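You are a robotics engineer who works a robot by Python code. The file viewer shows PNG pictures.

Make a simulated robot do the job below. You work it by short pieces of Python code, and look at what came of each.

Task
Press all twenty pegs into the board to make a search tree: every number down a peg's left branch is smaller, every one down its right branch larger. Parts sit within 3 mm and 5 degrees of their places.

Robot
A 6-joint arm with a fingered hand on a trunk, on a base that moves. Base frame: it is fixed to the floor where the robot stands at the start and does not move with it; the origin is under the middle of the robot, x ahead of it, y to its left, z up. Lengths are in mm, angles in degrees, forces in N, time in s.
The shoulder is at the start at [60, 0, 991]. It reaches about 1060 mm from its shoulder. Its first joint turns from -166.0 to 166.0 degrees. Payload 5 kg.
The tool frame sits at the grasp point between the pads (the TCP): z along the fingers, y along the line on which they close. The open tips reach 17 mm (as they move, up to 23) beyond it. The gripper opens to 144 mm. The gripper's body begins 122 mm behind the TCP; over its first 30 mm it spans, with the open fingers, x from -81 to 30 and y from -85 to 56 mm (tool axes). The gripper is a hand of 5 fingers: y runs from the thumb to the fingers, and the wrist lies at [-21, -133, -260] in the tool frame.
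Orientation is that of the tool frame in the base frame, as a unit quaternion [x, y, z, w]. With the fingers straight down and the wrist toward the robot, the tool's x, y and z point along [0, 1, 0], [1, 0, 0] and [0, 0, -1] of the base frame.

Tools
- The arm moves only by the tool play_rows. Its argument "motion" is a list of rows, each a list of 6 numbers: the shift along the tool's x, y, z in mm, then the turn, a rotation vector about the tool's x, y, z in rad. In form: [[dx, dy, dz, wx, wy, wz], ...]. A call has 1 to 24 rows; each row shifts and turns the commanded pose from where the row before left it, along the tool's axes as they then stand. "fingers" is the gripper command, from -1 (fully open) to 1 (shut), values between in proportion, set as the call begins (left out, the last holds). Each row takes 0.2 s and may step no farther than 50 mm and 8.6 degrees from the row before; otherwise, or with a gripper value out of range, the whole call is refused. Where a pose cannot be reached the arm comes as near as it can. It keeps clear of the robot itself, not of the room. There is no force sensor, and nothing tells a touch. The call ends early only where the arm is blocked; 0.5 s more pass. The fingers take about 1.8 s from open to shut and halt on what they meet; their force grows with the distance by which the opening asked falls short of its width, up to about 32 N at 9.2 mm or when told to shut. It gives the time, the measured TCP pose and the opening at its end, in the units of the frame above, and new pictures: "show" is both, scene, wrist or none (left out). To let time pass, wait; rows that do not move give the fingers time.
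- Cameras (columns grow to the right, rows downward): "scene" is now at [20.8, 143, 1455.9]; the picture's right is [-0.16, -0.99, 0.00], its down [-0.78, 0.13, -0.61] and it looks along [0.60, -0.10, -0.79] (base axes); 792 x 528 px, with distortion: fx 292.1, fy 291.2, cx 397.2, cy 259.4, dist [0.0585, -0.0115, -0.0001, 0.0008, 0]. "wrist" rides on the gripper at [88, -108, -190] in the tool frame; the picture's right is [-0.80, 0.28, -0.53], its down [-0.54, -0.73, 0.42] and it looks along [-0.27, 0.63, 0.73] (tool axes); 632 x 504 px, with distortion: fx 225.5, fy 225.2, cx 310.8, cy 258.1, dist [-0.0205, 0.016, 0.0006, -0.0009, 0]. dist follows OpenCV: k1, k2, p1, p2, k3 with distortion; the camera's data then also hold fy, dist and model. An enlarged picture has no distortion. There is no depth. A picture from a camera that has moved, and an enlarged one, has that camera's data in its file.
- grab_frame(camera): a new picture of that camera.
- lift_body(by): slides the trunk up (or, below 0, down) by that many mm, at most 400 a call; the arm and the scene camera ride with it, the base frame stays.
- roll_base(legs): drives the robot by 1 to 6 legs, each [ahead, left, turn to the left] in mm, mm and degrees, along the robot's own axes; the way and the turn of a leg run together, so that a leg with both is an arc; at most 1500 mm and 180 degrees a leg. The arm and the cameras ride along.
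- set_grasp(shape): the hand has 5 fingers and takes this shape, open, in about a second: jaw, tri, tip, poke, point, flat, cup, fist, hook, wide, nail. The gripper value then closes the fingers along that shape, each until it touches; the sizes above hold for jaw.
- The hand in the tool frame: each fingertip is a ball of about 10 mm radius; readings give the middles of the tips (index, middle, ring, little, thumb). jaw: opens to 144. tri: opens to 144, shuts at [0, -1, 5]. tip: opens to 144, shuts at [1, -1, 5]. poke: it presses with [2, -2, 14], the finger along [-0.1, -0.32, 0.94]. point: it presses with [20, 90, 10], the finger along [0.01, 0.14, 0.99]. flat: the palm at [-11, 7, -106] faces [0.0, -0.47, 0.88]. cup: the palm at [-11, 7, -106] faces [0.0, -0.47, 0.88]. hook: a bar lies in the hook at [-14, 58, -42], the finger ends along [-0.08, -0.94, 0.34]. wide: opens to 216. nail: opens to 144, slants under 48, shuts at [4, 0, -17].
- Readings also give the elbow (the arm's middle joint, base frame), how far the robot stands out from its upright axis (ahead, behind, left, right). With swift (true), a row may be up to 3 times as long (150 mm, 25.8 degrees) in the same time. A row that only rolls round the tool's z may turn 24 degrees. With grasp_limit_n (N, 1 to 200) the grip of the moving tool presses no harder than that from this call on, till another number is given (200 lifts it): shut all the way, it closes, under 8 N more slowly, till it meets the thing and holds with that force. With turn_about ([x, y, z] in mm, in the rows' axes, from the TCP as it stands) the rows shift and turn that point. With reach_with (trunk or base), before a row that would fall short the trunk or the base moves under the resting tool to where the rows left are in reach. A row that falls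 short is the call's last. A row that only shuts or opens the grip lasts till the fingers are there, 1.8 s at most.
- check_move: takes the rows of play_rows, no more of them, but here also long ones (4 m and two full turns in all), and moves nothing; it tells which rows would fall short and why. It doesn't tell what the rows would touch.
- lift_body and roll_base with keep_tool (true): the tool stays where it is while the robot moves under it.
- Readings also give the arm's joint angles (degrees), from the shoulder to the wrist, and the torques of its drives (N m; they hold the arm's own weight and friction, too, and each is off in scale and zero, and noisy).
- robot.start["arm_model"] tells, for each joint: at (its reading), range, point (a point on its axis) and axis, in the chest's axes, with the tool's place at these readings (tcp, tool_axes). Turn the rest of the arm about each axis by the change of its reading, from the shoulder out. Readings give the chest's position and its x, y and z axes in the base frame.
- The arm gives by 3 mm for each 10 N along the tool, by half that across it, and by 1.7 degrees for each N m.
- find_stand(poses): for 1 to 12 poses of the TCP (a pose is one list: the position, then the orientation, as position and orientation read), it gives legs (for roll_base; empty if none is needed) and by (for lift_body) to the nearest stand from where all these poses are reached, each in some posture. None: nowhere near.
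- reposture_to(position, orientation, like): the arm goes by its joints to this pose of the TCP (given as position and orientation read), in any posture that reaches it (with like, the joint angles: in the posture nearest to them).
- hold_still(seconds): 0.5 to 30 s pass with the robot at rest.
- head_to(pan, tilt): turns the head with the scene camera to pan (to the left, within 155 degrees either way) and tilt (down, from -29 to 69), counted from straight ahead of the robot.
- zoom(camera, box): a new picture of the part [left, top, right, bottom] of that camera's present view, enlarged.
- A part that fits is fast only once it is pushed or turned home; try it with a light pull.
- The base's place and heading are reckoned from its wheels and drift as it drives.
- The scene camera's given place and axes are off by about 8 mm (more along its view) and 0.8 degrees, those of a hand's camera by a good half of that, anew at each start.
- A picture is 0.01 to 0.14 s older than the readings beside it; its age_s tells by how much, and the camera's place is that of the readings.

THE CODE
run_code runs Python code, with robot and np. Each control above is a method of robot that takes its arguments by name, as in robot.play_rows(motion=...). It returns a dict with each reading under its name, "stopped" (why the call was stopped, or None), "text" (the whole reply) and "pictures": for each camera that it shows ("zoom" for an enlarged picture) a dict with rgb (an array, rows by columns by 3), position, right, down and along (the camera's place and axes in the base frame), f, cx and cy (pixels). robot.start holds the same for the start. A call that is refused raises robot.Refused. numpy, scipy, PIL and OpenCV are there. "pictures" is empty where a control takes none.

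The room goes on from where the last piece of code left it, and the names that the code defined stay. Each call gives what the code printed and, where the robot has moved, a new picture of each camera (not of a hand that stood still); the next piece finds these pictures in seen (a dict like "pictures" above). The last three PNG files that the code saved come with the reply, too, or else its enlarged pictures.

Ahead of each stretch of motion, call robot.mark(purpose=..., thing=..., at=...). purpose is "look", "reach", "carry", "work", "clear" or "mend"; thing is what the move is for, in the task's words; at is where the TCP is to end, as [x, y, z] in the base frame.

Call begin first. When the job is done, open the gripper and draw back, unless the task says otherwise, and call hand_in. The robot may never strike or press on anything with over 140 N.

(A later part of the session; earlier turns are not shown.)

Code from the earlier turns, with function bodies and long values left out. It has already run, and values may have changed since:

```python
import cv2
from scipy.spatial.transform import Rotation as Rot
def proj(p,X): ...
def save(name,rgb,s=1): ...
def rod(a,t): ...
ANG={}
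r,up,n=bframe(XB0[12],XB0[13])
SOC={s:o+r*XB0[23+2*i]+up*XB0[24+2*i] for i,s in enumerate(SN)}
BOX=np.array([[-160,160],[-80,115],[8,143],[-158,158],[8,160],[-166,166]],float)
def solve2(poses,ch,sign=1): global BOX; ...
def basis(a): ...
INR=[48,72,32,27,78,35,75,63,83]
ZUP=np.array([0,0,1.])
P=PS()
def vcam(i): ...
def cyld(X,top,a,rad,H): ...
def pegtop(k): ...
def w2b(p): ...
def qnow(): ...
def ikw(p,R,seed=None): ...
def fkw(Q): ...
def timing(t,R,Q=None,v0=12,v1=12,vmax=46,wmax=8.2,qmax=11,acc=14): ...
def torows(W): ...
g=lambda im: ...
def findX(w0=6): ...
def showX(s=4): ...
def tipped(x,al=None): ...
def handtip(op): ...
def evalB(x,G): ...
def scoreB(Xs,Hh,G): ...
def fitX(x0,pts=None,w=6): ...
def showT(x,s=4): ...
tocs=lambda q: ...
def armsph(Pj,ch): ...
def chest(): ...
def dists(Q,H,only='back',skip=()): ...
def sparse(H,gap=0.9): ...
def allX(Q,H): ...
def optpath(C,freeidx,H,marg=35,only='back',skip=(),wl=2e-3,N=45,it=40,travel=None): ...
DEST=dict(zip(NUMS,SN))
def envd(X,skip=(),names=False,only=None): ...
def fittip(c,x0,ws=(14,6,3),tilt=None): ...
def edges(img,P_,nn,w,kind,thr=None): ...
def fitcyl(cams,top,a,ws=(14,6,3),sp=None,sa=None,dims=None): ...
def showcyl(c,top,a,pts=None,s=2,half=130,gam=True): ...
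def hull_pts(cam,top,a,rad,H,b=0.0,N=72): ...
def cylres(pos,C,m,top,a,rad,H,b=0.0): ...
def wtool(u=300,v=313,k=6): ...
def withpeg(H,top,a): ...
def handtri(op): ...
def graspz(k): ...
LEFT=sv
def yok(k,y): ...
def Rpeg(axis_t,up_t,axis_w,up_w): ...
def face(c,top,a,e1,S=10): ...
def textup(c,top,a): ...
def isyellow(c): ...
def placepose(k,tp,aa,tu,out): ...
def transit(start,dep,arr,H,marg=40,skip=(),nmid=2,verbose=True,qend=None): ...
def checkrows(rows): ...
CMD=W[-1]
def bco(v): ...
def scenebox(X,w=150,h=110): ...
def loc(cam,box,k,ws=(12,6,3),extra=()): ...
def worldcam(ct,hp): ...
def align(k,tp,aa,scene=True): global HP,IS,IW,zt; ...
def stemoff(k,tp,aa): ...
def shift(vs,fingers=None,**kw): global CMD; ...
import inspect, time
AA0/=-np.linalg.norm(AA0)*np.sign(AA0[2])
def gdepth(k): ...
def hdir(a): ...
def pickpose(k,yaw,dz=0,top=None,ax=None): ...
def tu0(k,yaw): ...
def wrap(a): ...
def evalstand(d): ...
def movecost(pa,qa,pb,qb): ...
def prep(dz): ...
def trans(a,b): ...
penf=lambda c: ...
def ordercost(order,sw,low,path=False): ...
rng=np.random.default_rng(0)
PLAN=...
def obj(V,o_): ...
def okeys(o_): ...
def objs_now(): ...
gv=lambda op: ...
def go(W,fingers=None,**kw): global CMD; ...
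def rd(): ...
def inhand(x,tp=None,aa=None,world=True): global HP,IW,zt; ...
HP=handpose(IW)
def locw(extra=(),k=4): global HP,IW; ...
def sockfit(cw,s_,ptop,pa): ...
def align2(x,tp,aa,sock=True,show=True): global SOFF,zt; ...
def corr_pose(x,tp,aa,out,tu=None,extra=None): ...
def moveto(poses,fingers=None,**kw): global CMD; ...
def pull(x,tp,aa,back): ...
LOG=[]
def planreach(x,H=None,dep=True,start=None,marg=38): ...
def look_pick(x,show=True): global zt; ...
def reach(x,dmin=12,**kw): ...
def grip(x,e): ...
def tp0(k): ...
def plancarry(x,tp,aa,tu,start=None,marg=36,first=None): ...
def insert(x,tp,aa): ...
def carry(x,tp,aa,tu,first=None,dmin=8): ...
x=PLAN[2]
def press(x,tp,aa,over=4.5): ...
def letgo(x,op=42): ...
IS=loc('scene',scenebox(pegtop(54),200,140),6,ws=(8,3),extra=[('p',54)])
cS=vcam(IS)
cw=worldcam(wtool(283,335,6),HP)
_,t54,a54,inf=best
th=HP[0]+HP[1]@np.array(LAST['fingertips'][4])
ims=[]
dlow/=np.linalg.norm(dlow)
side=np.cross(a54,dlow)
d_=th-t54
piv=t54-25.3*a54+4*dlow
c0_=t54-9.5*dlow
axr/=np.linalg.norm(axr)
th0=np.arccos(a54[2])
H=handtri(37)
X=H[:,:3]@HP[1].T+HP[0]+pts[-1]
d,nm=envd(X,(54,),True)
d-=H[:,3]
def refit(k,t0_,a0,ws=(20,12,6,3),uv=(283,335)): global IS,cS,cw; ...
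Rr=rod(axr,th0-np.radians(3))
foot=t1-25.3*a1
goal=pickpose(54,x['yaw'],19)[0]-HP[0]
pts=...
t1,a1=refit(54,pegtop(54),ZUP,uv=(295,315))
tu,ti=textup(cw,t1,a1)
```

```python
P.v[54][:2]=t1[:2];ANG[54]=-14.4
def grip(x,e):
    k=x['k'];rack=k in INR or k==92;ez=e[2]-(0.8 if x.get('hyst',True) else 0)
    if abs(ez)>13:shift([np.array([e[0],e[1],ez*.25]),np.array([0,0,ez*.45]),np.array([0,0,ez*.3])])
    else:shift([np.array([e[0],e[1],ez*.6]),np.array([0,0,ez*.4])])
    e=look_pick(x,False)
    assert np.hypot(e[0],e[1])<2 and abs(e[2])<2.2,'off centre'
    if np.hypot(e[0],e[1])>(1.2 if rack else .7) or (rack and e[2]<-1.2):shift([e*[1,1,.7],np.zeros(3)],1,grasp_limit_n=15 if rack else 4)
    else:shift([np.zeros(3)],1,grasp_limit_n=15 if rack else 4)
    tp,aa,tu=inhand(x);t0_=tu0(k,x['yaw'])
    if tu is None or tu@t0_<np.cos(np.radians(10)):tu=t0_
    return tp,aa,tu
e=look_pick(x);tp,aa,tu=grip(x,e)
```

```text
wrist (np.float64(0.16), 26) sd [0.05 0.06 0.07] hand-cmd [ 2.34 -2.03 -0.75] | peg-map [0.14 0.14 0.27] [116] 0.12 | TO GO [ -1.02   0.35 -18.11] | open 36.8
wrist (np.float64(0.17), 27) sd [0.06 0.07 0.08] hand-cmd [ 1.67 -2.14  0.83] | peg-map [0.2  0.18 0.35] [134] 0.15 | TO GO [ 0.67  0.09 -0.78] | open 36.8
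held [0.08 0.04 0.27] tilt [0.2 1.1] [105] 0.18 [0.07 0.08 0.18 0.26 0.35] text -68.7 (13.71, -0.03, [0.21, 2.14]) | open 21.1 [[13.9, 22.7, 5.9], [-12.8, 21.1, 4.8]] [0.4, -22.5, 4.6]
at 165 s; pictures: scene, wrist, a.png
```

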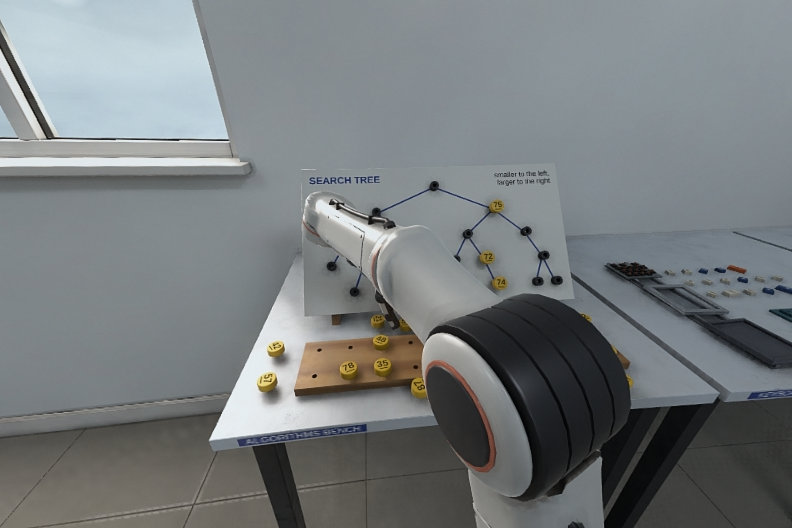

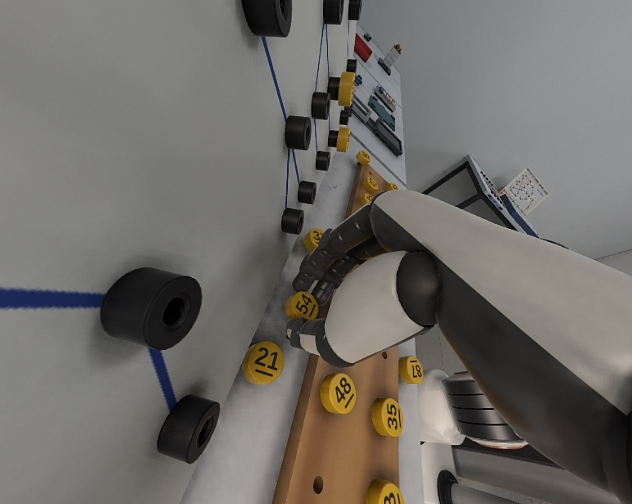

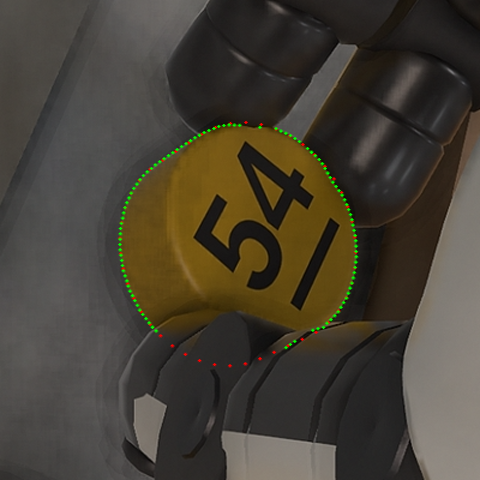

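```python
def textup(c,top,a):
    im,U,V,e1,e2=face(c,top,a,basis(a)[0]);Rr=np.hypot(U,V);v=im[...,0].astype(float)
    dark=((v<0.55*np.percentile(v[Rr<13],75))&(Rr<13.2)).astype(np.uint8);nl,l,st,ce=cv2.connectedComponentsWithStats(dark);best=None
    for i in range(1,nl):
        if st[i,4]<400:continue
        X=np.stack([U[l==i],V[l==i]],1);m=X.mean(0);w,vv=np.linalg.eigh(np.cov(X.T));sc=np.sqrt(w[1]/w[0])
        if .35<np.sqrt(w[0])<0.9 and np.sqrt(w[1])>3 and 7.8<abs(m@vv[:,0])<10 and(best is None or sc>best[0]):best=(sc,m,vv[:,0],np.sqrt(w))
    if best is None:return None,None
    _,m,nv,w=best;nv=-nv*np.sign(nv@m);return nv[0]*e1+nv[1]*e2,(round(float(-m@nv),2),round(float(m[0]*nv[1]-m[1]*nv[0]),2),w.round(2).tolist())
FW=np.cross(ZUP,r);x['off']=-FW*4
def place(x,tp,aa,tu,first=None,op=42):
    tp,aa=carry(x,tp,aa,tu,first);tp,aa=insert(x,tp,aa);tp,aa,h=press(x,tp,aa)
    assert h<0.5,'not home';letgo(x,op)
place(x,tp,aa,tu)
```

```text
carry 54 rows 14 clear [13. 33. 49. 65. 76. 86. 97. 98. 95. 89. 82. 72. 55. 31.] min 24.8 smin 82 q [-20.  12.  83. -81. 128.  66.] [ -9. -18. 119. -89.  63. 130.] qmax [ 20.  23. 119.  89. 131. 130.]
open 20.0
wrist (np.float64(0.15), 12) sd [0.06 0.07 0.09] hand-cmd [ 2.85  0.92 -0.4 ] | held [0.26 1.45 0.43] [0.9 3.9] [92] 0.14 | STEM [ 2.83 -0.63  6.34] head [ 2.82  0.33 17.62] tilt [-0.   2.2] text 0.6
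socket seen at [ 0.01 -0.01] (28, 0.18)
wrist (np.float64(0.14), 12) sd [0.06 0.06 0.09] hand-cmd [2.75 1.63 1.82] | held [-0.18  1.01  0.34] [2.1 2.8] [87] 0.13 | STEM [-0.04 -0.05 -4.68] head [-0.47  0.21  6.61] tilt [-1.   0.6] text 2.6
socket seen at None None
wrist (np.float64(0.15), 11) sd [0.06 0.06 0.09] hand-cmd [ 2.6   1.22 -1.28] | held [-0.03  1.52  0.57] [1.9 3.1] [95] 0.13 | STEM [  0.17  -0.12 -11.54] head [-0.13  0.04 -0.24] tilt [-0.7  0.4] text 2.1
height over home under a light pull -0.29
hand-cmd [ 1.34  1.08 -0.66] FREE PEG 54 off [-0.15 -0.07 -0.42] tilt [-1.2  0.2] [118] text 2.4 (8.99, 0.19, [0.56, 4.47])
at 173 s; pictures: scene, wrist, a.png
```

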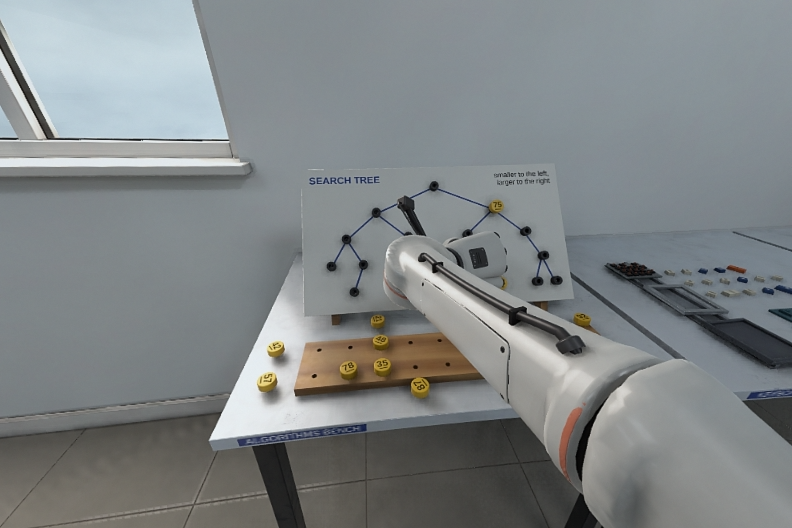

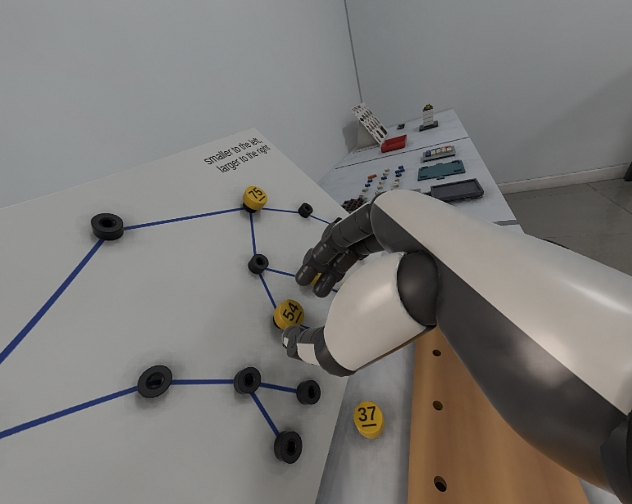

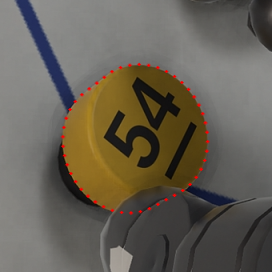

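```python
POFF=np.array([1.6,-1.5,-.4]);BOFF=np.array([2.1,1.3,0.])
x=PLAN[3];x['pre']=19;x['off']=-FW*1.0
e=reach(x);tp,aa,tu=grip(x,e)
```

```text
reach 37 rows 14 clear [22. 39. 50. 61. 68. 74. 77. 77. 74. 69. 65. 53. 34. 23.] min 19.1 own 11.3 smin 74 q [-10. -20. 121. -91.  64. 132.] [ -9.  12.  81. -82. 128.  64.] qmax [ 11.  23. 121.  93. 135. 132.]
wrist (np.float64(0.18), 18) sd [0.07 0.09 0.09] hand-cmd [ 1.62 -2.65 -0.59] | peg-map [ 0.09 -0.02  0.15] [122] 0.12 | TO GO [  0.99   0.99 -18.81] | open 42.6
wrist (np.float64(0.2), 17) sd [0.09 0.1  0.11] hand-cmd [ 2.05 -1.66  0.77] | peg-map [ 0.14 -0.01  0.22] [140] 0.13 | TO GO [-0.43 -1.03 -0.56] | open 42.6
held [-0.15  1.24  0.41] tilt [-0.2  1.2] [91] 0.14 [0.04 0.07 0.15 0.22 0.2 ] text -0.3 (8.79, 0.08, [0.54, 4.48]) | open 23.2 [[11.6, 23.3, 6.4], [-12.6, 21.6, 6.2]] [-0.5, -24.2, 4.7]
at 178 s; pictures: scene, wrist, a.png
```

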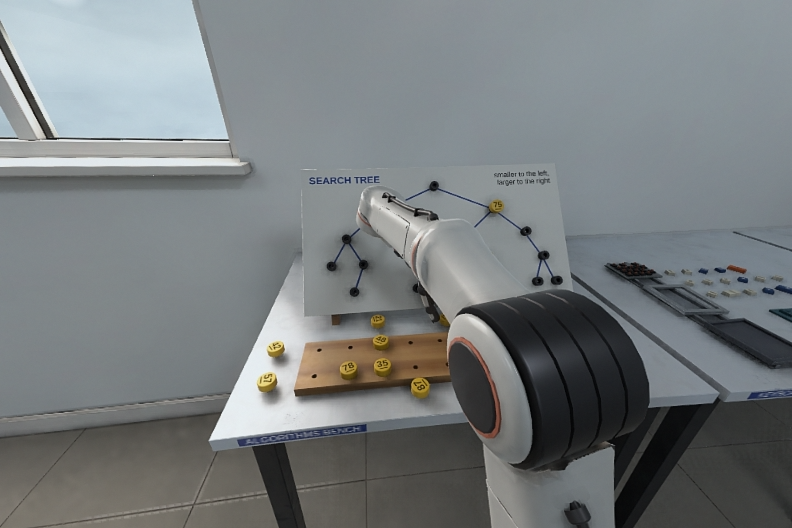

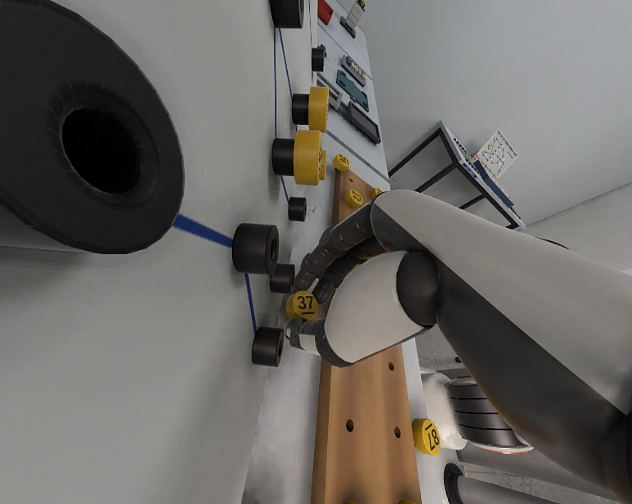

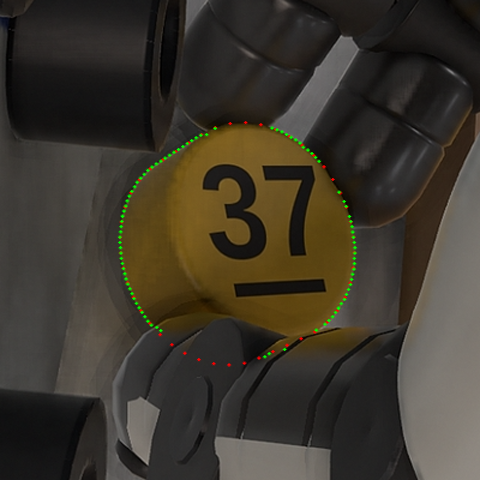

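```python
x['off']=-FW*4
place(x,tp,aa,tu,first=[ZUP*13-FW*3])
```

```text
carry 37 rows 17 clear [13. 37. 50. 62. 64. 72. 78. 83. 87. 91. 92. 80. 61. 31.] min 25.0 smin 82 q [ -9.  12.  83. -81. 127.  66.] [ -16.  -19.  123. -119.   49.  124.] qmax [ 18.  24. 123. 119. 129. 124.]
open 22.1
wrist (np.float64(0.13), 16) sd [0.08 0.06 0.12] hand-cmd [ 1.64  2.02 -0.63] | held [-0.47  1.86  0.56] [-0.8  3.3] [83] 0.09 | STEM [0.42 0.91 6.27] head [ 0.15  1.08 17.57] tilt [-0.6  0.4] text -0.2
socket seen at None None
wrist (np.float64(0.12), 11) sd [0.09 0.07 0.12] hand-cmd [1.67 1.8  0.99] | held [-0.5   1.94  0.27] [-1.2  3.5] [90] 0.09 | STEM [-0.13 -0.01 -5.03] head [ 0.09 -0.19  6.27] tilt [ 0.5 -0.4] text -0.4
socket seen at None None
wrist (np.float64(0.13), 12) sd [0.08 0.06 0.11] hand-cmd [ 1.78  1.78 -2.37] | held [-0.19  1.84 -0.19] [-0.8  3.2] [88] 0.11 | STEM [ -0.14  -0.03 -11.17] head [-0.13 -0.14  0.13] tilt [ 0.  -0.3] text -0.3
height over home under a light pull 0.08
hand-cmd [1.91 2.44 1.04] FREE PEG 37 off [-0.09 -0.14 -0.02] tilt [-0.2 -0.3] [118] text -0.8 (8.71, 0.24, [0.52, 4.43])
at 187 s; pictures: scene, wrist, a.png
```

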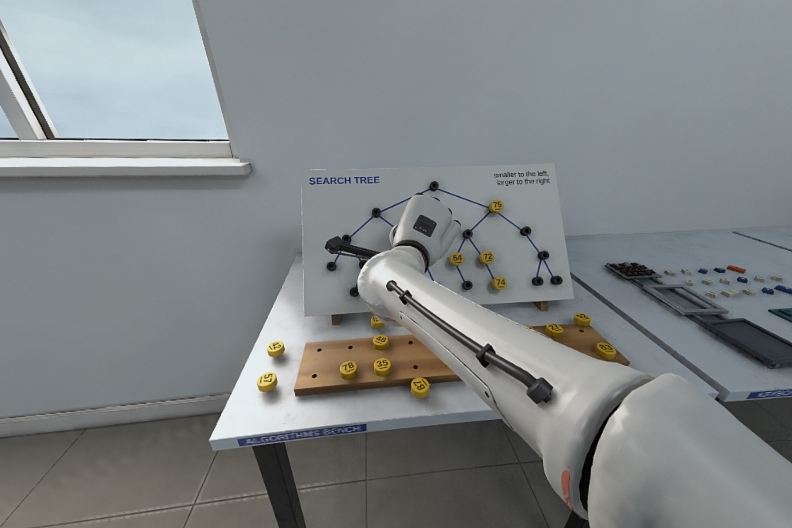

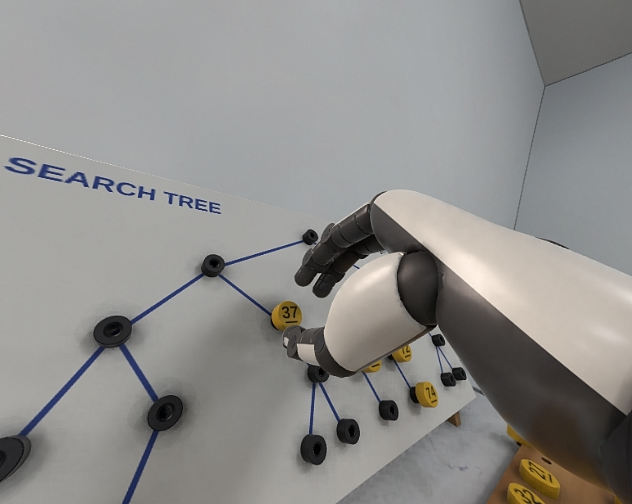

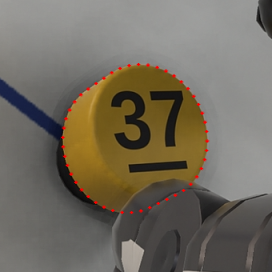

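```python
def press(x,tp,aa,over=4.7):
    k=x['k'];so=bco(stemoff(k,tp,aa));assert np.hypot(*so[:2])<.9 and so[2]<-3.5,'not in the hole'
    free=np.mean([bco(l[3][0]-l[2][0])[2] for l in LOG[-2:]]);now=bco(HP[0]-CMD[0])[2]
    D=so[2]+11.25+over-(now-free);b=over+2.0
    shift([-n*D*.45,-n*D*.35,-n*D*.17,-n*D*.03,n*b*.55,n*b*.45]);tp,aa,_=align2(x,tp,aa,sock=False,show=False);LOG.append((k,'pull',CMD,HP,rd()))
    h=(HP[0]+HP[1]@tp-SOC[DEST[k]])@n-14.05;print('height over home under a light pull',round(h,2));return tp,aa,h
x=PLAN[4];e=reach(x);tp,aa,tu=grip(x,e);place(x,tp,aa,tu)
```

```text
reach 63 rows 15 clear [ 22.  40.  55.  76.  79.  87.  98. 102. 109. 114. 109.  87.  62.  26.] min 17.9 own 6.9 smin 80 q [ -16.  -21.  124. -118.   48.  123.] [  3. -23. 117. -65.  90.  51.] qmax [ 16.  26. 124. 118.  96. 123.]
would fall short: row 3, 4, 5, 6, 7, 8, 9 (row 3: the arm would meet the robot's body; short by 30.0 mm and 5.0 degrees; another posture of the arm reaches the last pose; with reach_with the robot looks for a place from which the rows are in reach)
fingertips at the last pose, as now bent (base frame): [[370.0, -108.0, 841.0], [346.0, -115.0, 843.0], [312.0, -79.0, 926.0], [296.0, -82.0, 935.0], [338.0, -51.0, 842.0]]
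Traceback (most recent call last):
  File "code132", line 7, in <module>
    x=PLAN[4];e=reach(x);tp,aa,tu=grip(x,e);place(x,tp,aa,tu)
                ~~~~~^^^
  File "code117", line 27, in reach
    robot.mark(purpose='reach',thing='peg %d'%k,at=w2b(pickpose(k,x['yaw'])[0]).round().tolist());go(W,gv(x.get('op',42)))
                                                                                                  ~~^^^^^^^^^^^^^^^^^^^^^^
  File "code107", line 4, in go
    if not c['text'].startswith('every row is in reach'):print(c['text']);raise RuntimeError('check')
                                                                          ^^^^^^^^^^^^^^^^^^^^^^^^^^^
RuntimeError: check
at 187 s; pictures: scene, wrist
```

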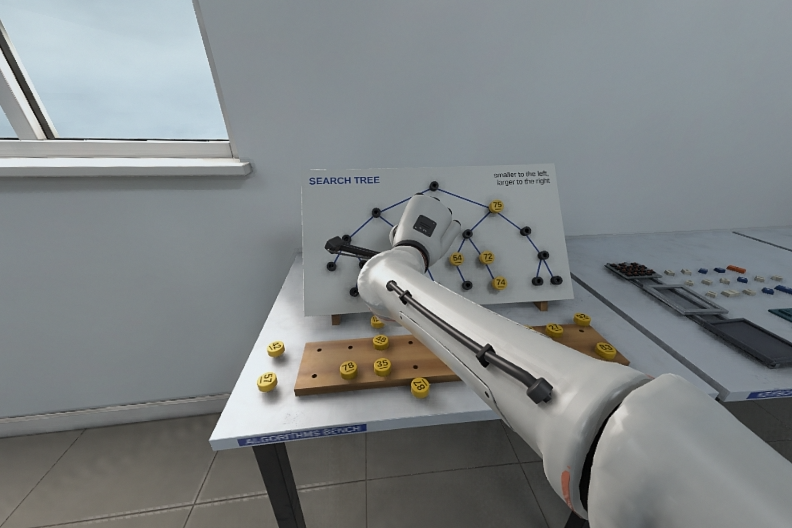

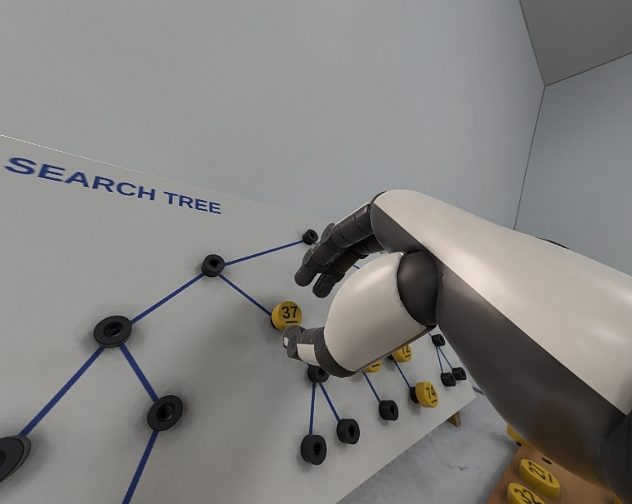

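```python
def probe(q):
    t,R,_=fkw(np.array(q,float));c=robot.check_move(motion=torows([CMD,(t[0],R[0])]));tx=c['text'].split('\n')[0]
    return 'ok' if tx.startswith('every') else 'body' if 'body' in tx else tx[:120]
t0=time.time()
for q1 in(-45,-30,-16,-8,0,8,16,30,45):
    out=[]
    for q3 in(105,125):
        lo,hi=-50,-5
        if probe([q1,hi,q3,-80,80,70])!='ok':out.append('hi:'+probe([q1,hi,q3,-80,80,70]));continue
        for _ in range(6):
            m=(lo+hi)/2;res=probe([q1,m,q3,-80,80,70])
            if res=='ok':hi=m
            else:lo=m;why=res
        out.append((round(hi,1),why))
    print(q1,out,round(time.time()-t0))
```

```text
-45 [(-23.3, 'body'), (-21.2, 'body')] 3
-30 [(-24.7, 'body'), (-23.3, 'body')] 6
-16 [(-24.0, 'body'), (-22.6, 'body')] 9
-8 [(-23.3, 'body'), (-21.2, 'body')] 11
0 [(-21.9, 'body'), (-18.4, 'body')] 14
8 [(-19.1, 'body'), (-14.1, 'body')] 18
16 [(-15.5, 'body'), (-5, 'body')] 21
30 ['hi:body', 'hi:body'] 23
45 ['hi:body', 'hi:body'] 25
at 187 s; pictures: scene, wrist
```

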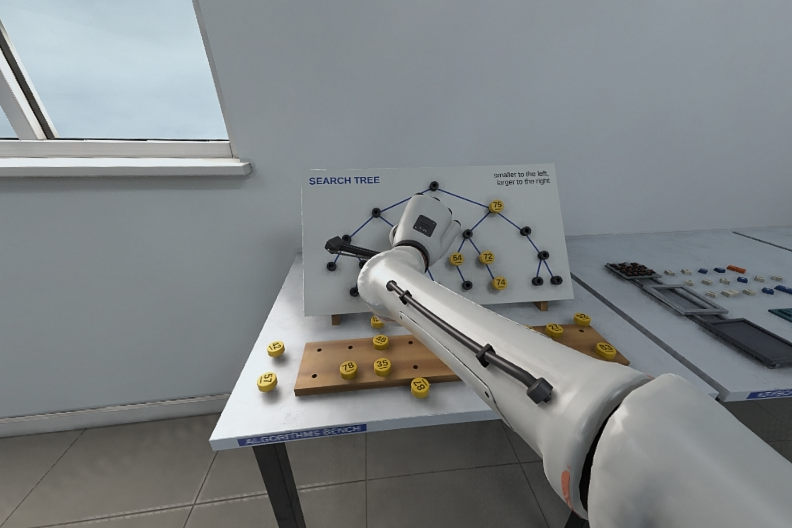

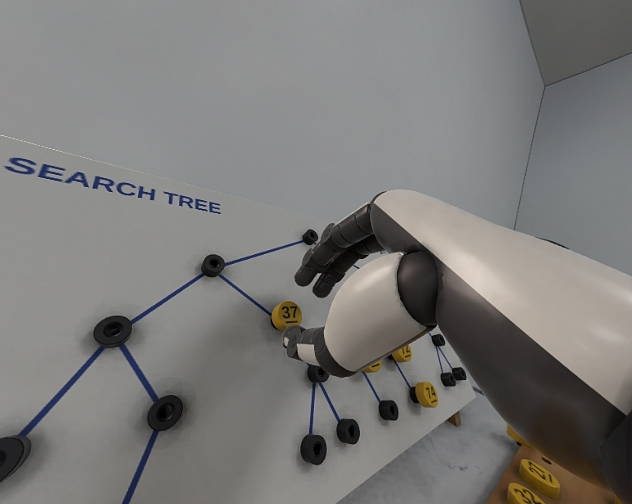

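```python
import re
def probeq2(q1,q3,w=(-90,70,90)):
    q0=ikw(*CMD,qnow())[0];Qs=[q0+[0,6,-10,10,5,-10]];tgt=np.array([q1,0,q3,*w],float)
    Qs+=[Qs[0]+(tgt-Qs[0])*f for f in(.25,.5,.75,1)];q2s=np.arange(-10,-46,-2.);Qs+=[np.r_[q1,a,q3,w] for a in q2s]
    t,R,_=fkw(np.array(Qs));tx=robot.check_move(motion=torows([CMD]+list(zip(t,R))))['text'].split('\n')[0]
    if tx.startswith('every'):return 'ok'
    i=int(re.search(r'row (\d+)',tx).group(1));return (q2s[i-6] if i>5 else 'early%d'%i,'body' if 'body' in tx else tx[20:110])
for q1 in(-45,-30,-16,-8,0,8,16,30,45):print(q1,[probeq2(q1,q3) for q3 in(95,110,125,135)])
```

```text
-45 [(np.float64(-38.0), 'body'), (np.float64(-38.0), 'body'), (np.float64(-38.0), 'body'), (np.float64(-38.0), 'body')]
-30 [(np.float64(-28.0), 'body'), (np.float64(-28.0), 'body'), (np.float64(-28.0), 'body'), (np.float64(-28.0), 'body')]
-16 [(np.float64(-26.0), 'body'), (np.float64(-26.0), 'body'), (np.float64(-26.0), 'body'), (np.float64(-26.0), 'body')]
-8 [(np.float64(-26.0), 'body'), (np.float64(-26.0), 'body'), (np.float64(-26.0), 'body'), (np.float64(-26.0), 'body')]
0 [(np.float64(-28.0), 'body'), (np.float64(-28.0), 'body'), (np.float64(-28.0), 'body'), (np.float64(-28.0), 'body')]
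8 [(np.float64(-26.0), 'body'), (np.float64(-26.0), 'body'), (np.float64(-26.0), 'body'), (np.float64(-26.0), 'body')]
16 [(np.float64(-26.0), 'body'), (np.float64(-26.0), 'body'), (np.float64(-26.0), 'body'), (np.float64(-26.0), 'body')]
30 [(np.float64(-26.0), 'body'), (np.float64(-26.0), 'body'), (np.float64(-26.0), 'body'), (np.float64(-26.0), 'body')]
45 [(np.float64(-26.0), 'body'), (np.float64(-26.0), 'body'), (np.float64(-26.0), 'body'), (np.float64(-26.0), 'body')]
at 187 s; pictures: scene, wrist
```

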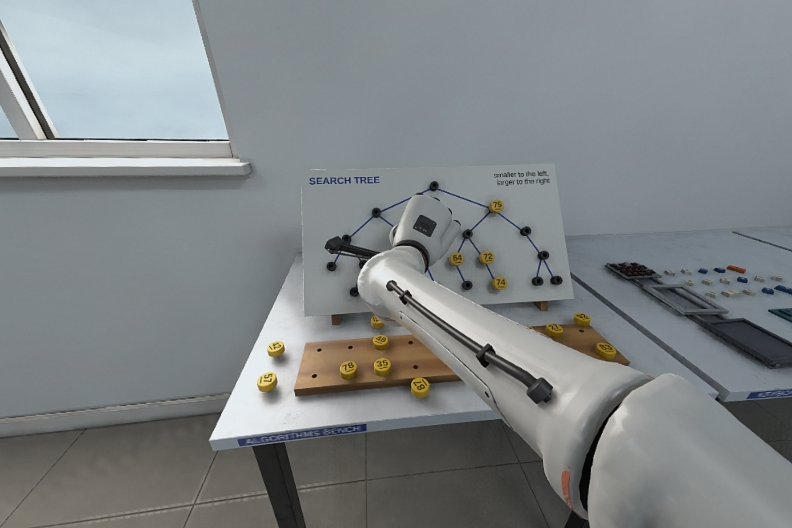

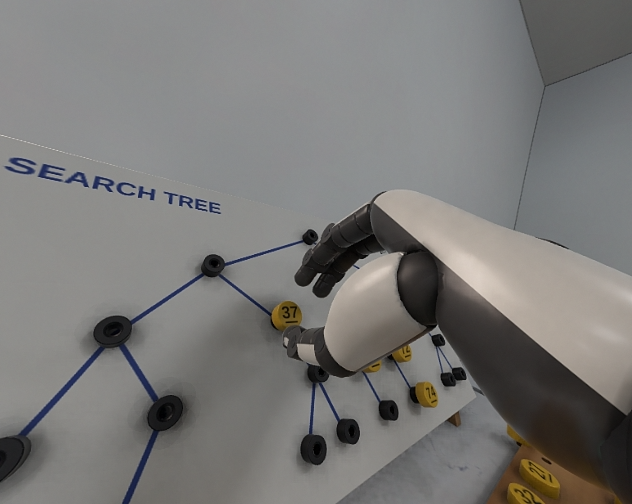

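```python
BOX[1,0]=-22.5
KS=sorted(LEFT);CAND=[];Hh=handtri(42)
for k in KS:
    for yaw in (range(-180,180,5) if k!=21 else(-106,-104,-102)):
        dl=wrap(yaw-ANG[k]);pp=pickpose(k,yaw)
        X=np.concatenate([Hh[:,:3]@pp[1].T+pp[0]+ZUP*dz for dz in(0,15,40)]);rad=np.tile(Hh[:,3],3);cl=(envd(X,tuple(KS)+('rack','table'))-rad).min()
        if cl<(8 if k!=21 else 0):continue
        x=dict(k=k,yaw=yaw,dl=dl,cl=cl,pp=pp,pl=placepose(k,tp0(k),AA0,tu0(k,yaw),0),pre=placepose(k,tp0(k),AA0,tu0(k,yaw),45),up=pickpose(k,yaw,35))
        x['c_src']=np.array([1e3 if j==k else (cyld(X,pegtop(j),ZUP,16,25)-rad).min() for j in KS])
        x['c_pickplaced']=np.array([1e3 if j==k else (cyld(X,SOC[DEST[j]]+14*n,n,16,14)-rad).min() for j in KS])
        X=np.concatenate([Hh[:,:3]@x['pl'][1].T+x['pl'][0]+n*dz for dz in(0,15,40)])
        x['c_pl']=np.array([1e3 if j==k else (cyld(X,SOC[DEST[j]]+14*n,n,16,14)-rad).min() for j in KS])
        x['c_plsrc']=np.array([1e3 if j==k else (cyld(X,pegtop(j),ZUP,16,25)-rad).min() for j in KS])
        x['c_74']=(envd(X,tuple(KS)+(DEST[k],))-rad).min();CAND.append(x)
ks=np.array([x['k'] for x in CAND]);c0,Rc=chest();ST=[];DZS=(-60,0,70,140,190)
for dz in DZS:
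    c=c0+[0,0,dz];E=[solve2([(Rc.T@(x[key][0]-c),Rc.T@x[key][1]) for x in CAND],np.zeros(3),1) for key in('pp','pl','pre','up')];s=np.min([e[1] for e in E],0)
    for i in np.where(s>45)[0]:
        x=CAND[i];qp,ql=E[0][0][i],E[1][0][i]
        if np.abs(E[2][0][i]-ql).max()>25 or np.abs(E[3][0][i]-qp).max()>25:continue
        lim=lambda q:max(0,abs(q[5])-156)*.2+max(0,q[2]-135)*.3+max(0,q[4]-146)*.2+max(0,abs(q[3])-146)*.2+max(0,-16-q[1])*.3
        own=movecost(x['pp'],qp,x['pl'],ql)+max(0,85-s[i])*.06+max(0,12-x['c_74'])*.5+max(0,4-x['c_74'])*5+max(0,abs(x['dl'])-70)*.02+lim(qp)+lim(ql)
        ST.append(dict(x,dz=dz,qp=qp,ql=ql,own=own,s=s[i]))
for k in KS:print(k,{dz:round(min([y['own'] for y in ST if y['k']==k and y['dz']==dz],default=99),1) for dz in DZS})
```

```text
21 {-60: 99, 0: np.float64(14.3), 70: np.float64(12.7), 140: np.float64(11.9), 190: np.float64(12.1)}
24 {-60: np.float64(20.2), 0: np.float64(20.6), 70: np.float64(15.1), 140: np.float64(16.6), 190: np.float64(18.4)}
27 {-60: np.float64(9.7), 0: np.float64(9.7), 70: np.float64(9.7), 140: np.float64(10.0), 190: np.float64(12.2)}
32 {-60: np.float64(8.4), 0: np.float64(8.4), 70: np.float64(8.4), 140: np.float64(8.4), 190: np.float64(8.4)}
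35 {-60: np.float64(7.5), 0: np.float64(7.5), 70: np.float64(7.5), 140: np.float64(7.5), 190: np.float64(7.5)}
42 {-60: np.float64(28.3), 0: np.float64(28.9), 70: np.float64(29.8), 140: np.float64(17.8), 190: np.float64(25.3)}
45 {-60: np.float64(28.4), 0: np.float64(21.0), 70: np.float64(17.4), 140: np.float64(16.8), 190: np.float64(19.0)}
48 {-60: np.float64(33.5), 0: np.float64(32.3), 70: np.float64(12.0), 140: np.float64(11.2), 190: np.float64(12.1)}
53 {-60: np.float64(10.1), 0: np.float64(10.1), 70: np.float64(10.1), 140: np.float64(10.1), 190: np.float64(10.1)}
57 {-60: np.float64(17.5), 0: np.float64(15.2), 70: np.float64(12.7), 140: np.float64(11.6), 190: np.float64(11.7)}
63 {-60: np.float64(6.7), 0: np.float64(6.7), 70: np.float64(7.1), 140: np.float64(7.0), 190: np.float64(7.2)}
78 {-60: np.float64(11.5), 0: np.float64(12.1), 70: np.float64(12.3), 140: np.float64(12.5), 190: np.float64(12.7)}
83 {-60: np.float64(6.7), 0: np.float64(7.3), 70: np.float64(8.9), 140: np.float64(8.3), 190: np.float64(8.4)}
87 {-60: np.float64(15.3), 0: np.float64(14.8), 70: np.float64(14.8), 140: np.float64(14.8), 190: np.float64(14.8)}
92 {-60: np.float64(6.8), 0: np.float64(6.9), 70: np.float64(8.1), 140: np.float64(8.3), 190: np.float64(8.4)}
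at 187 s; pictures: none, as the robot has not moved
```

```python
def searchorder(ST,KS,NI=9000,seeds=2):
    ks=np.array([y['k'] for y in ST]);dzs=np.array([y['dz'] for y in ST]);own=np.array([y['own'] for y in ST]);IDX={}
    for k in KS:
        I=np.where(ks==k)[0];IDX[k]=I[own[I]<own[I].min()+9]
    PP=np.array([y['pp'][0] for y in ST]);PL=np.array([y['pl'][0] for y in ST]);Qp=np.array([y['qp'] for y in ST]);Ql=np.array([y['ql'] for y in ST])
    a=Rot.from_matrix([y['pp'][1] for y in ST]).as_quat();b=Rot.from_matrix([y['pl'][1] for y in ST]).as_quat()
    DP=np.linalg.norm(PL[:,None]-PP[None],axis=2)/46;DW=np.degrees(2*np.arccos(np.clip(np.abs(b@a.T),0,1)))/8.2;DQ=np.abs(Ql[:,None]-Qp[None]).max(2)/11
    T=np.maximum(np.maximum(DP,DW),DQ)*.8+.1*(DP+DW+DQ)+(dzs[:,None]!=dzs[None])*10+np.abs(dzs[:,None]-dzs[None])*.02
    TT={(i,j):T[np.ix_(IDX[i],IDX[j])] for i in KS for j in KS}
    Cs,Cpp,Cpl,Cps=[penf(np.array([y[key] for y in ST])) for key in('c_src','c_pickplaced','c_pl','c_plsrc')];A={k:(Cs+Cps)[IDX[k]] for k in KS};B={k:(Cpp+Cpl)[IDX[k]] for k in KS}
    q0=qnow();first=np.array([movecost(CMD,q0,y['pp'],y['qp'])+(10+abs(y['dz'])*.02)*(y['dz']!=0) for y in ST])
    def cost(order,path=False):
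        done=np.zeros(len(KS));c=None;back=[]
        for k in order:
            I=IDX[k];e=own[I]+A[k]@(1-done)+B[k]@done
            if c is None:c=e+first[I];back.append((I,None))
            else:
                M=c[:,None]+TT[(pk,k)];c=e+M.min(0);back.append((I,M.argmin(0) if path else None))
            pk=k;done[KS.index(k)]=1
        if not path:return c.min()
        i=c.argmin();out=[]
        for I,bb in back[::-1]:out.append(I[i]);i=bb[i] if bb is not None else None
        return out[::-1]
    best=(1e9,None);N=len(KS)
    for sd in range(seeds):
        od=list(rng.permutation(KS));c=cost(od)
        for it in range(NI):
            Tm=3*(1-it/NI)+.05;o2=list(od);u=rng.random();a,b=rng.integers(0,N,2)
            if u<.4:o2.insert(b,o2.pop(a))
            elif u<.7:o2[a],o2[b]=o2[b],o2[a]
            else:L=rng.integers(2,5);seg=o2[a:a+L];del o2[a:a+L];b=min(b,len(o2));o2[b:b]=seg
            c2=cost(o2)
            if c2<c or rng.random()<np.exp((c-c2)/Tm):
                od,c=o2,c2
                if c<best[0]:best=(c,od)
        print(best[0])
    out=[dict(ST[i]) for i in cost(best[1],True)];done=[]
    for y in out:
        dn=np.array([k in done for k in KS]);f=lambda key,m:round(y[key][m].min()) if m.any() else None
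        print(y['k'],'dz',y['dz'],'yaw',y['yaw'],'dl',round(y['dl']),y['qp'].round(),y['ql'].round(),round(y['own'],1),'s',round(y['s']),'| env',round(y['cl']),'src',f('c_src',~dn),f('c_pickplaced',dn),'pl',f('c_pl',dn),round(y['c_74']));done.append(y['k'])
    return out
t0=time.time();PLAN=searchorder(ST,KS);print(time.time()-t0)
```

```text
311.5965643429185
311.5965643429185
35 dz 0 yaw -65 dl -69 [-36. -12. 110. -74. 112.  66.] [-28.   3.  87. -97.  83. 112.] 7.5 s 103 | env 126 src 10 None pl None 16
21 dz 140 yaw -104 dl -16 [-24.  26.  85. -69. 117.  92.] [ -38.    5.  132. -144.   79.  133.] 11.9 s 85 | env 2 src 39 82 pl 101 14
57 dz 140 yaw 0 dl 84 [-50.  -6. 125. -58.  50.  64.] [ 40.   2. 124.  55.  81. 153.] 11.8 s 94 | env 113 src 21 157 pl 214 14
24 dz 140 yaw 95 dl -2 [ 55.  21.  92. -25. 126. 162.] [ -26.   -3.  131. -154.   60.  134.] 16.6 s 88 | env 162 src 33 217 pl 18 14
42 dz 140 yaw 10 dl 70 [-39.   1. 117. -46.  36.  45.] [ 24.  -7. 138.  83.  66. 158.] 17.8 s 70 | env 47 src 115 78 pl 62 4
48 dz 140 yaw 160 dl -166 [ -6.  26.  84. -32. 133. 155.] [ -0.  -5. 115. -28.  64. 161.] 11.2 s 74 | env 51 src 27 42 pl 25 16
87 dz 140 yaw -155 dl 96 [-14.   7. 110. -51. 126. 125.] [ 52.  24.  84.  29. 103. 149.] 15.3 s 99 | env 108 src 82 116 pl 144 14
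45 dz 140 yaw 115 dl -113 [ 43.  11. 106. -29. 124. 155.] [-16.  -3. 116. -74.  70. 157.] 17.4 s 101 | env 174 src 25 183 pl 14 14
78 dz 140 yaw -120 dl -139 [-34.  16.  98. -61. 128. 109.] [ 22.   5.  93. -37.  63. 122.] 12.9 s 87 | env 99 src 241 84 pl 12 16
83 dz 140 yaw -160 dl -150 [ 30.  20.  92. -68. 117.  95.] [ 29.   0. 111. -25.  51. 126.] 8.3 s 93 | env 100 src 34 89 pl 26 12
92 dz 140 yaw -140 dl -144 [ 26.  28.  80. -70. 110.  84.] [ 33.   2. 110. -25.  46. 120.] 8.3 s 85 | env 17 src 56 23 pl 10 16
53 dz 140 yaw -130 dl -84 [  3.  -5. 124. -64. 106. 101.] [-10.   3.  96. -85.  65. 128.] 10.4 s 101 | env 112 src 23 123 pl 99 14
27 dz 140 yaw -65 dl -71 [ 25.  -6. 124. -53.  45.  56.] [ -43.    9.  123. -107.   90.  157.] 10.0 s 83 | env 60 src 10 52 pl 49 16
63 dz 140 yaw -85 dl -84 [  2. -14. 132. -65.  77.  80.] [ -1.  -7. 121. -94.  51. 149.] 7.0 s 86 | env 128 src 32 134 pl 70 16
32 dz 140 yaw -90 dl -58 [ 10.  -1. 119. -65.  74.  79.] [ -37.    4.  124. -116.   84.  147.] 8.4 s 126 | env 72 src 1000 74 pl 21 16
15.86922311782837
at 187 s; pictures: none, as the robot has not moved
```

```python
x=PLAN[0];e=reach(x);tp,aa,tu=grip(x,e)
```

```text
Traceback (most recent call last):
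  File "code137", line 1, in <module>
    x=PLAN[0];e=reach(x);tp,aa,tu=grip(x,e)
                ~~~~~^^^
  File "code117", line 26, in reach
    k=x['k'];W,d,sm,own=planreach(x,**kw);assert d[:-8].min()>dmin and sm>25 and own>2.5,'path'
                        ~~~~~~~~~^^^^^^^^
  File "code117", line 6, in planreach
    arr=[pickpose(k,x['yaw'],85),pickpose(k,x['yaw'],x.get('pre',10))]
                                 ~~~~~~~~^^^^^^^^^^^^^^^^^^^^^^^^^^^^
  File "code97", line 10, in pickpose
    return top-R@tp0(k)+ZUP*dz,R
                        ~~~^~~
ValueError: setting an array element with a sequence. The requested array has an inhomogeneous shape after 2 dimensions. The detected shape was (2, 3) + inhomogeneous part.
at 187 s; pictures: none, as the robot has not moved
```

```python
PLAN=[dict(k=int(y['k']),yaw=y['yaw'],dz=y['dz'],qp=y['qp'],ql=y['ql'],pre=10 if y['k'] in INR else 19) for y in PLAN]
x=PLAN[0];e=reach(x);tp,aa,tu=grip(x,e)
```

```text
reach 35 rows 15 clear [ 22.  26.  34.  45.  59.  71.  80.  86.  89. 102. 109.  87.  58.  20.] min 14.8 own 6.9 smin 80 q [ -16.  -21.  124. -118.   48.  123.] [-37. -12. 109. -75. 114.  64.] qmax [ 37.  21. 124. 118. 120. 123.]
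wrist (np.float64(0.11), 23) sd [0.07 0.1  0.17] hand-cmd [ 1.82 -0.28 -0.18] | peg-map [-0.18  0.3   0.45] [124] 0.14 | TO GO [ -0.47  -1.24 -10.22] | open 42.2
wrist (np.float64(0.12), 23) sd [0.06 0.1  0.17] hand-cmd [ 1.93 -1.04  1.35] | peg-map [-0.12  0.37  0.59] [122] 0.14 | TO GO [-0.08  0.69 -0.73] | open 42.1
held [-0.52 -2.36  3.16] tilt [-0.3  0.7] [86] 0.12 [0.04 0.07 0.15 0.24 0.22] text 0.5 (8.81, 0.15, [0.51, 4.49]) | open 21.0 [[12.6, 19.4, 6.1], [-12.0, 19.4, 5.7]] [0.4, -24.5, 4.7]
at 193 s; pictures: scene, wrist, a.png
```

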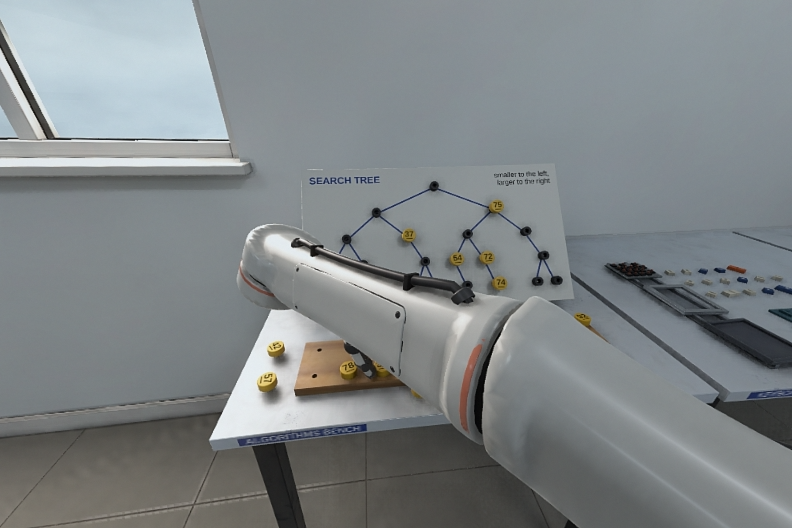

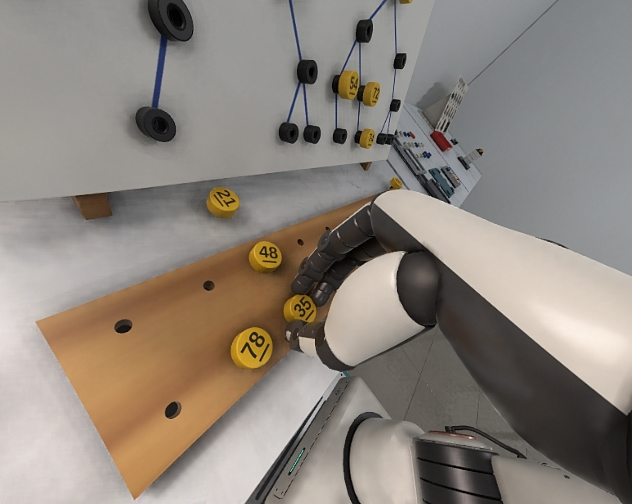

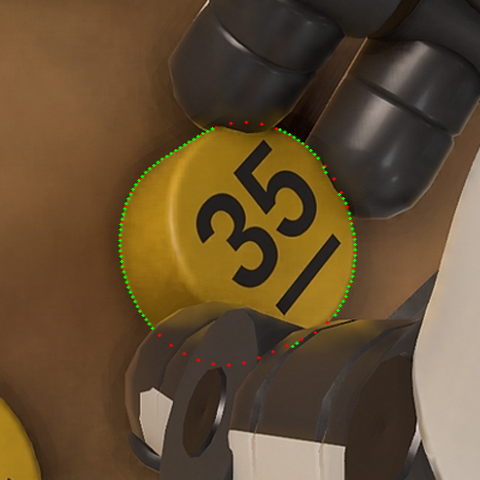

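```python
robot.mark(purpose='carry',thing='peg 35',at=w2b(placepose(35,tp,aa,tu,0)[0]).round().tolist())
z0=chest()[0][2];LAST=robot.lift_body(by=140);print(LAST['text']);dz_=chest()[0][2]-z0;CMD=(CMD[0]+ZUP*dz_,CMD[1]);print(dz_,rd()[0]-CMD[0])
LEFT.discard(35)
q,s=ikw(*placepose(35,tp,aa,tu,18),x['ql']);print(q,s);x['ql']=q
def plancarry(x,tp,aa,tu,start=None,marg=36,first=None):
    k=x['k'];start=CMD if start is None else start;H=withpeg(handtri(24),tp,aa)
    first=[ZUP*13] if first is None else first
    pre=[start]+[(start[0]+v,start[1]) for v in first];s1=pre[-1];off=BOFF@np.array([r,up,n])
    arr=[placepose(k,tp,aa,tu,x.get('app',70)),placepose(k,tp,aa,tu,18.3)];arr=[(a[0]-off,a[1]) for a in arr]
    Q,d,sm=transit(s1,[(s1[0]+ZUP*x.get('lift',45)+x.get('off',np.zeros(3))*6,s1[1])] if len(first) else [],arr,H,marg=marg,skip=(k,DEST[k]),qend=x['ql'],verbose=False)
    t,R,_=fkw(Q);W=timing(t,R,Q,v0=20,v1=5);W[0]=s1;W[-1]=arr[-1];W=pre[:-1]+W
    print('carry',k,'rows',len(W)-1,'clear',d[::6].round(),'min',d[3:].min().round(1),'smin',round(sm),'qmin',Q.min(0).round(),'qmax',Q.max(0).round())
    return W,d,sm
place(x,tp,aa,tu,first=[])
```

```text
time_s: 195.0
position: [355.0, 168.7, 974.5]
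orientation: [0.971, 0.237, -0.005, 0.02]
opening: 20.4
shape: tri
fingertips: [[12.6, 18.1, 5.3], [-12.5, 19.7, 5.3], [-36.3, -6.2, -92.8], [-51.3, -7.8, -100.7], [0.5, -24.5, 3.5]]
joint angles: [-36.3, -12.4, 0.0, 109.8, -74.5, 112.0, 65.9]
joint torques: [0.27, -13.82, -1.11, -16.48, -2.55, -0.87, 0.04]
elbow: [-50.5, 32.1, 1246.5]
trunk travel left (down, up): [-301.0, 289.0]
robot x, y, heading: [-79.7, 49.3, 2.0]
stands out: [492.0, 319.0, 319.0, 319.0]
chest position: [-79.7, 53.8, 891.6]
chest axes: [[0.9995, 0.0325, -0.0003], [-0.0325, 0.9995, -0.0007], [0.0002, 0.0007, 1.0]]
head pan, tilt: [-10.0, 27.0]
138.30000000000007 [0.88 0.31 0.33]
[ -28.82    2.98  105.21 -102.56   80.26  132.24] 116.1958538052943
carry 35 rows 12 clear [120. 127. 139. 118. 105.  97.  91.  85.  82.  80.  75.  63.  47.  27.] min 23.3 smin 117 qmin [ -36.  -12.  105. -103.   81.   66.] qmax [-29.   3. 110. -74. 112. 132.]
open 19.4
wrist (np.float64(0.1), 7) sd [0.15 0.14 0.23] hand-cmd [ 1.2   2.57 -0.59] | held [-0.51 -1.07  3.59] [0.6 3.1] [84] 0.14 | STEM [0.68 0.85 6.05] head [ 0.34  1.73 17.33] tilt [-0.8  2. ] text -3.0
socket seen at None None
wrist (np.float64(0.11), 7) sd [0.15 0.14 0.22] hand-cmd [1.14 3.26 1.53] | held [-0.58 -1.39  3.14] [1.6 3.6] [83] 0.11 | STEM [-0.48  0.02 -4.39] head [-0.36  0.5   6.91] tilt [0.3 1.1] text -0.5
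socket seen at None None
wrist (np.float64(0.1), 7) sd [0.14 0.14 0.22] hand-cmd [ 1.58  2.91 -0.72] | held [-0.55 -1.39  3.82] [1.4 3.7] [85] 0.18 | STEM [ -0.17  -0.15 -11.11] head [0.09 0.21 0.18] tilt [0.6 0.8] text -0.5
height over home under a light pull 0.13
hand-cmd [1.88 2.55 1.13] FREE PEG 35 off [-0.11 -0.24  0.19] tilt [ 0.2 -0.5] [111] text -1.6 (8.77, 2.23, [0.51, 3.41])
at 203 s; pictures: scene, wrist, a.png
```

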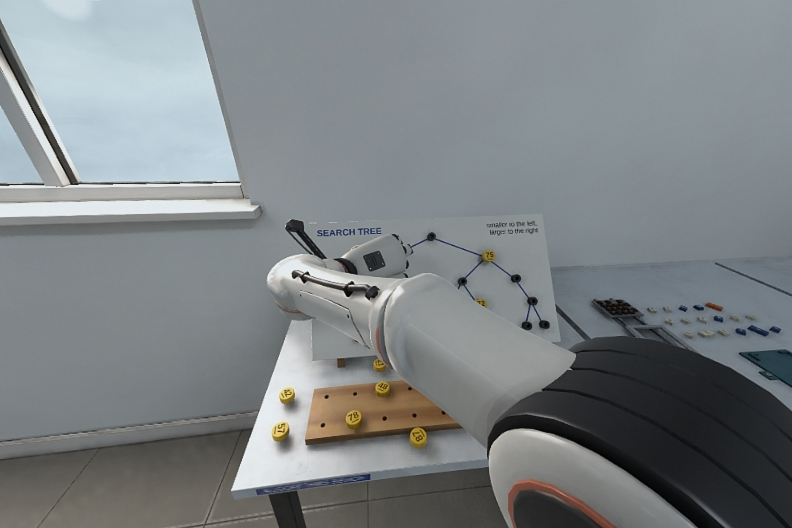

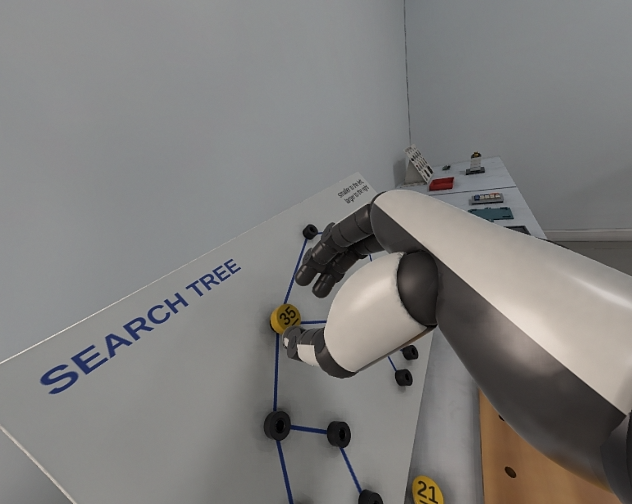

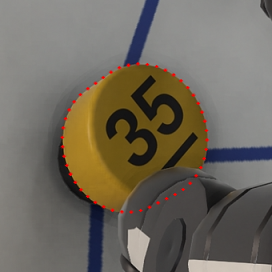

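```python
H=handtri(38)
for lean in(0,4,8):
    out=[]
    for yaw in range(-125,-95,4):
        p,R=pickpose(21,yaw);L=rod(r,np.radians(lean));top=pegtop(21);R=L@R;p=top+L@(p-top)
        X=np.concatenate([H[:,:3]@R.T+p+ZUP*dz for dz in(0,4,8,12,16,25,40)]);d,nm=envd(X,(21,),True);d=d-np.tile(H[:,3],7);j=d.argmin()
        out.append((yaw,round(d[j],1),H[j%len(H),:3].round().astype(int).tolist()))
    print(lean,(L@ZUP).round(2),out)
```

```text
0 [0. 0. 1.] [(-125, np.float64(-18.1), [95, -117, -200]), (-121, np.float64(-14.6), [95, -117, -200]), (-117, np.float64(-10.5), [95, -117, -200]), (-113, np.float64(-5.9), [95, -117, -200]), (-109, np.float64(-0.8), [1, -33, -8]), (-105, np.float64(1.5), [1, -33, -8]), (-101, np.float64(1.1), [12, 31, -6]), (-97, np.float64(-1.1), [12, 31, -6])]
4 [-0.07  0.01  1.  ] [(-125, np.float64(-7.8), [1, -33, -8]), (-121, np.float64(-6.2), [1, -33, -8]), (-117, np.float64(-4.3), [1, -33, -8]), (-113, np.float64(-2.3), [1, -33, -8]), (-109, np.float64(-0.1), [1, -33, -8]), (-105, np.float64(2.1), [1, -33, -8]), (-101, np.float64(1.0), [12, 29, 5]), (-97, np.float64(-1.0), [12, 29, 5])]
8 [-0.14  0.01  0.99] [(-125, np.float64(-6.5), [0, -31, -2]), (-121, np.float64(-5.0), [1, -33, -8]), (-117, np.float64(-3.3), [1, -33, -8]), (-113, np.float64(-1.4), [1, -33, -8]), (-109, np.float64(0.7), [1, -33, -8]), (-105, np.float64(2.8), [1, -33, -8]), (-101, np.float64(0.8), [12, 29, 5]), (-97, np.float64(-1.3), [12, 29, 5])]
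at 203 s; pictures: none, as the robot has not moved
```

```python
LEAN={21:rod(r,np.radians(6))@ZUP}
def pickpose(k,yaw,dz=0,top=None,ax=None):
    R=Rpeg(AA0,np.array([0,1.,0]),LEAN.get(k,ZUP) if ax is None else ax,hdir(yaw));top=pegtop(k) if top is None else top
    return top-R@tp0(k)+ZUP*dz,R
x=PLAN[1];x.update(yaw=-104.5,pre=21,off=-FW*7,op=41);x['qp']=ikw(*pickpose(21,x['yaw']),x['qp'])[0]
e=reach(x)
```

```text
reach 21 rows 13 clear [24. 41. 50. 56. 61. 57. 56. 57. 65. 69. 70. 58. 43. 25.] min 18.9 own 12.7 smin 95 q [ -30.    1.  108. -104.   81.  135.] [-26.  21.  90. -69. 114.  99.] qmax [ 32.  21. 109. 104. 120. 135.]
wrist (np.float64(0.15), 27) sd [0.06 0.09 0.1 ] hand-cmd [ 0.95 -1.44  2.65] | peg-map [-0.    0.05  0.15] [119] 0.15 | TO GO [  7.57  -0.58 -24.06] | open 39.7
at 206 s; pictures: scene, wrist, a.png
```

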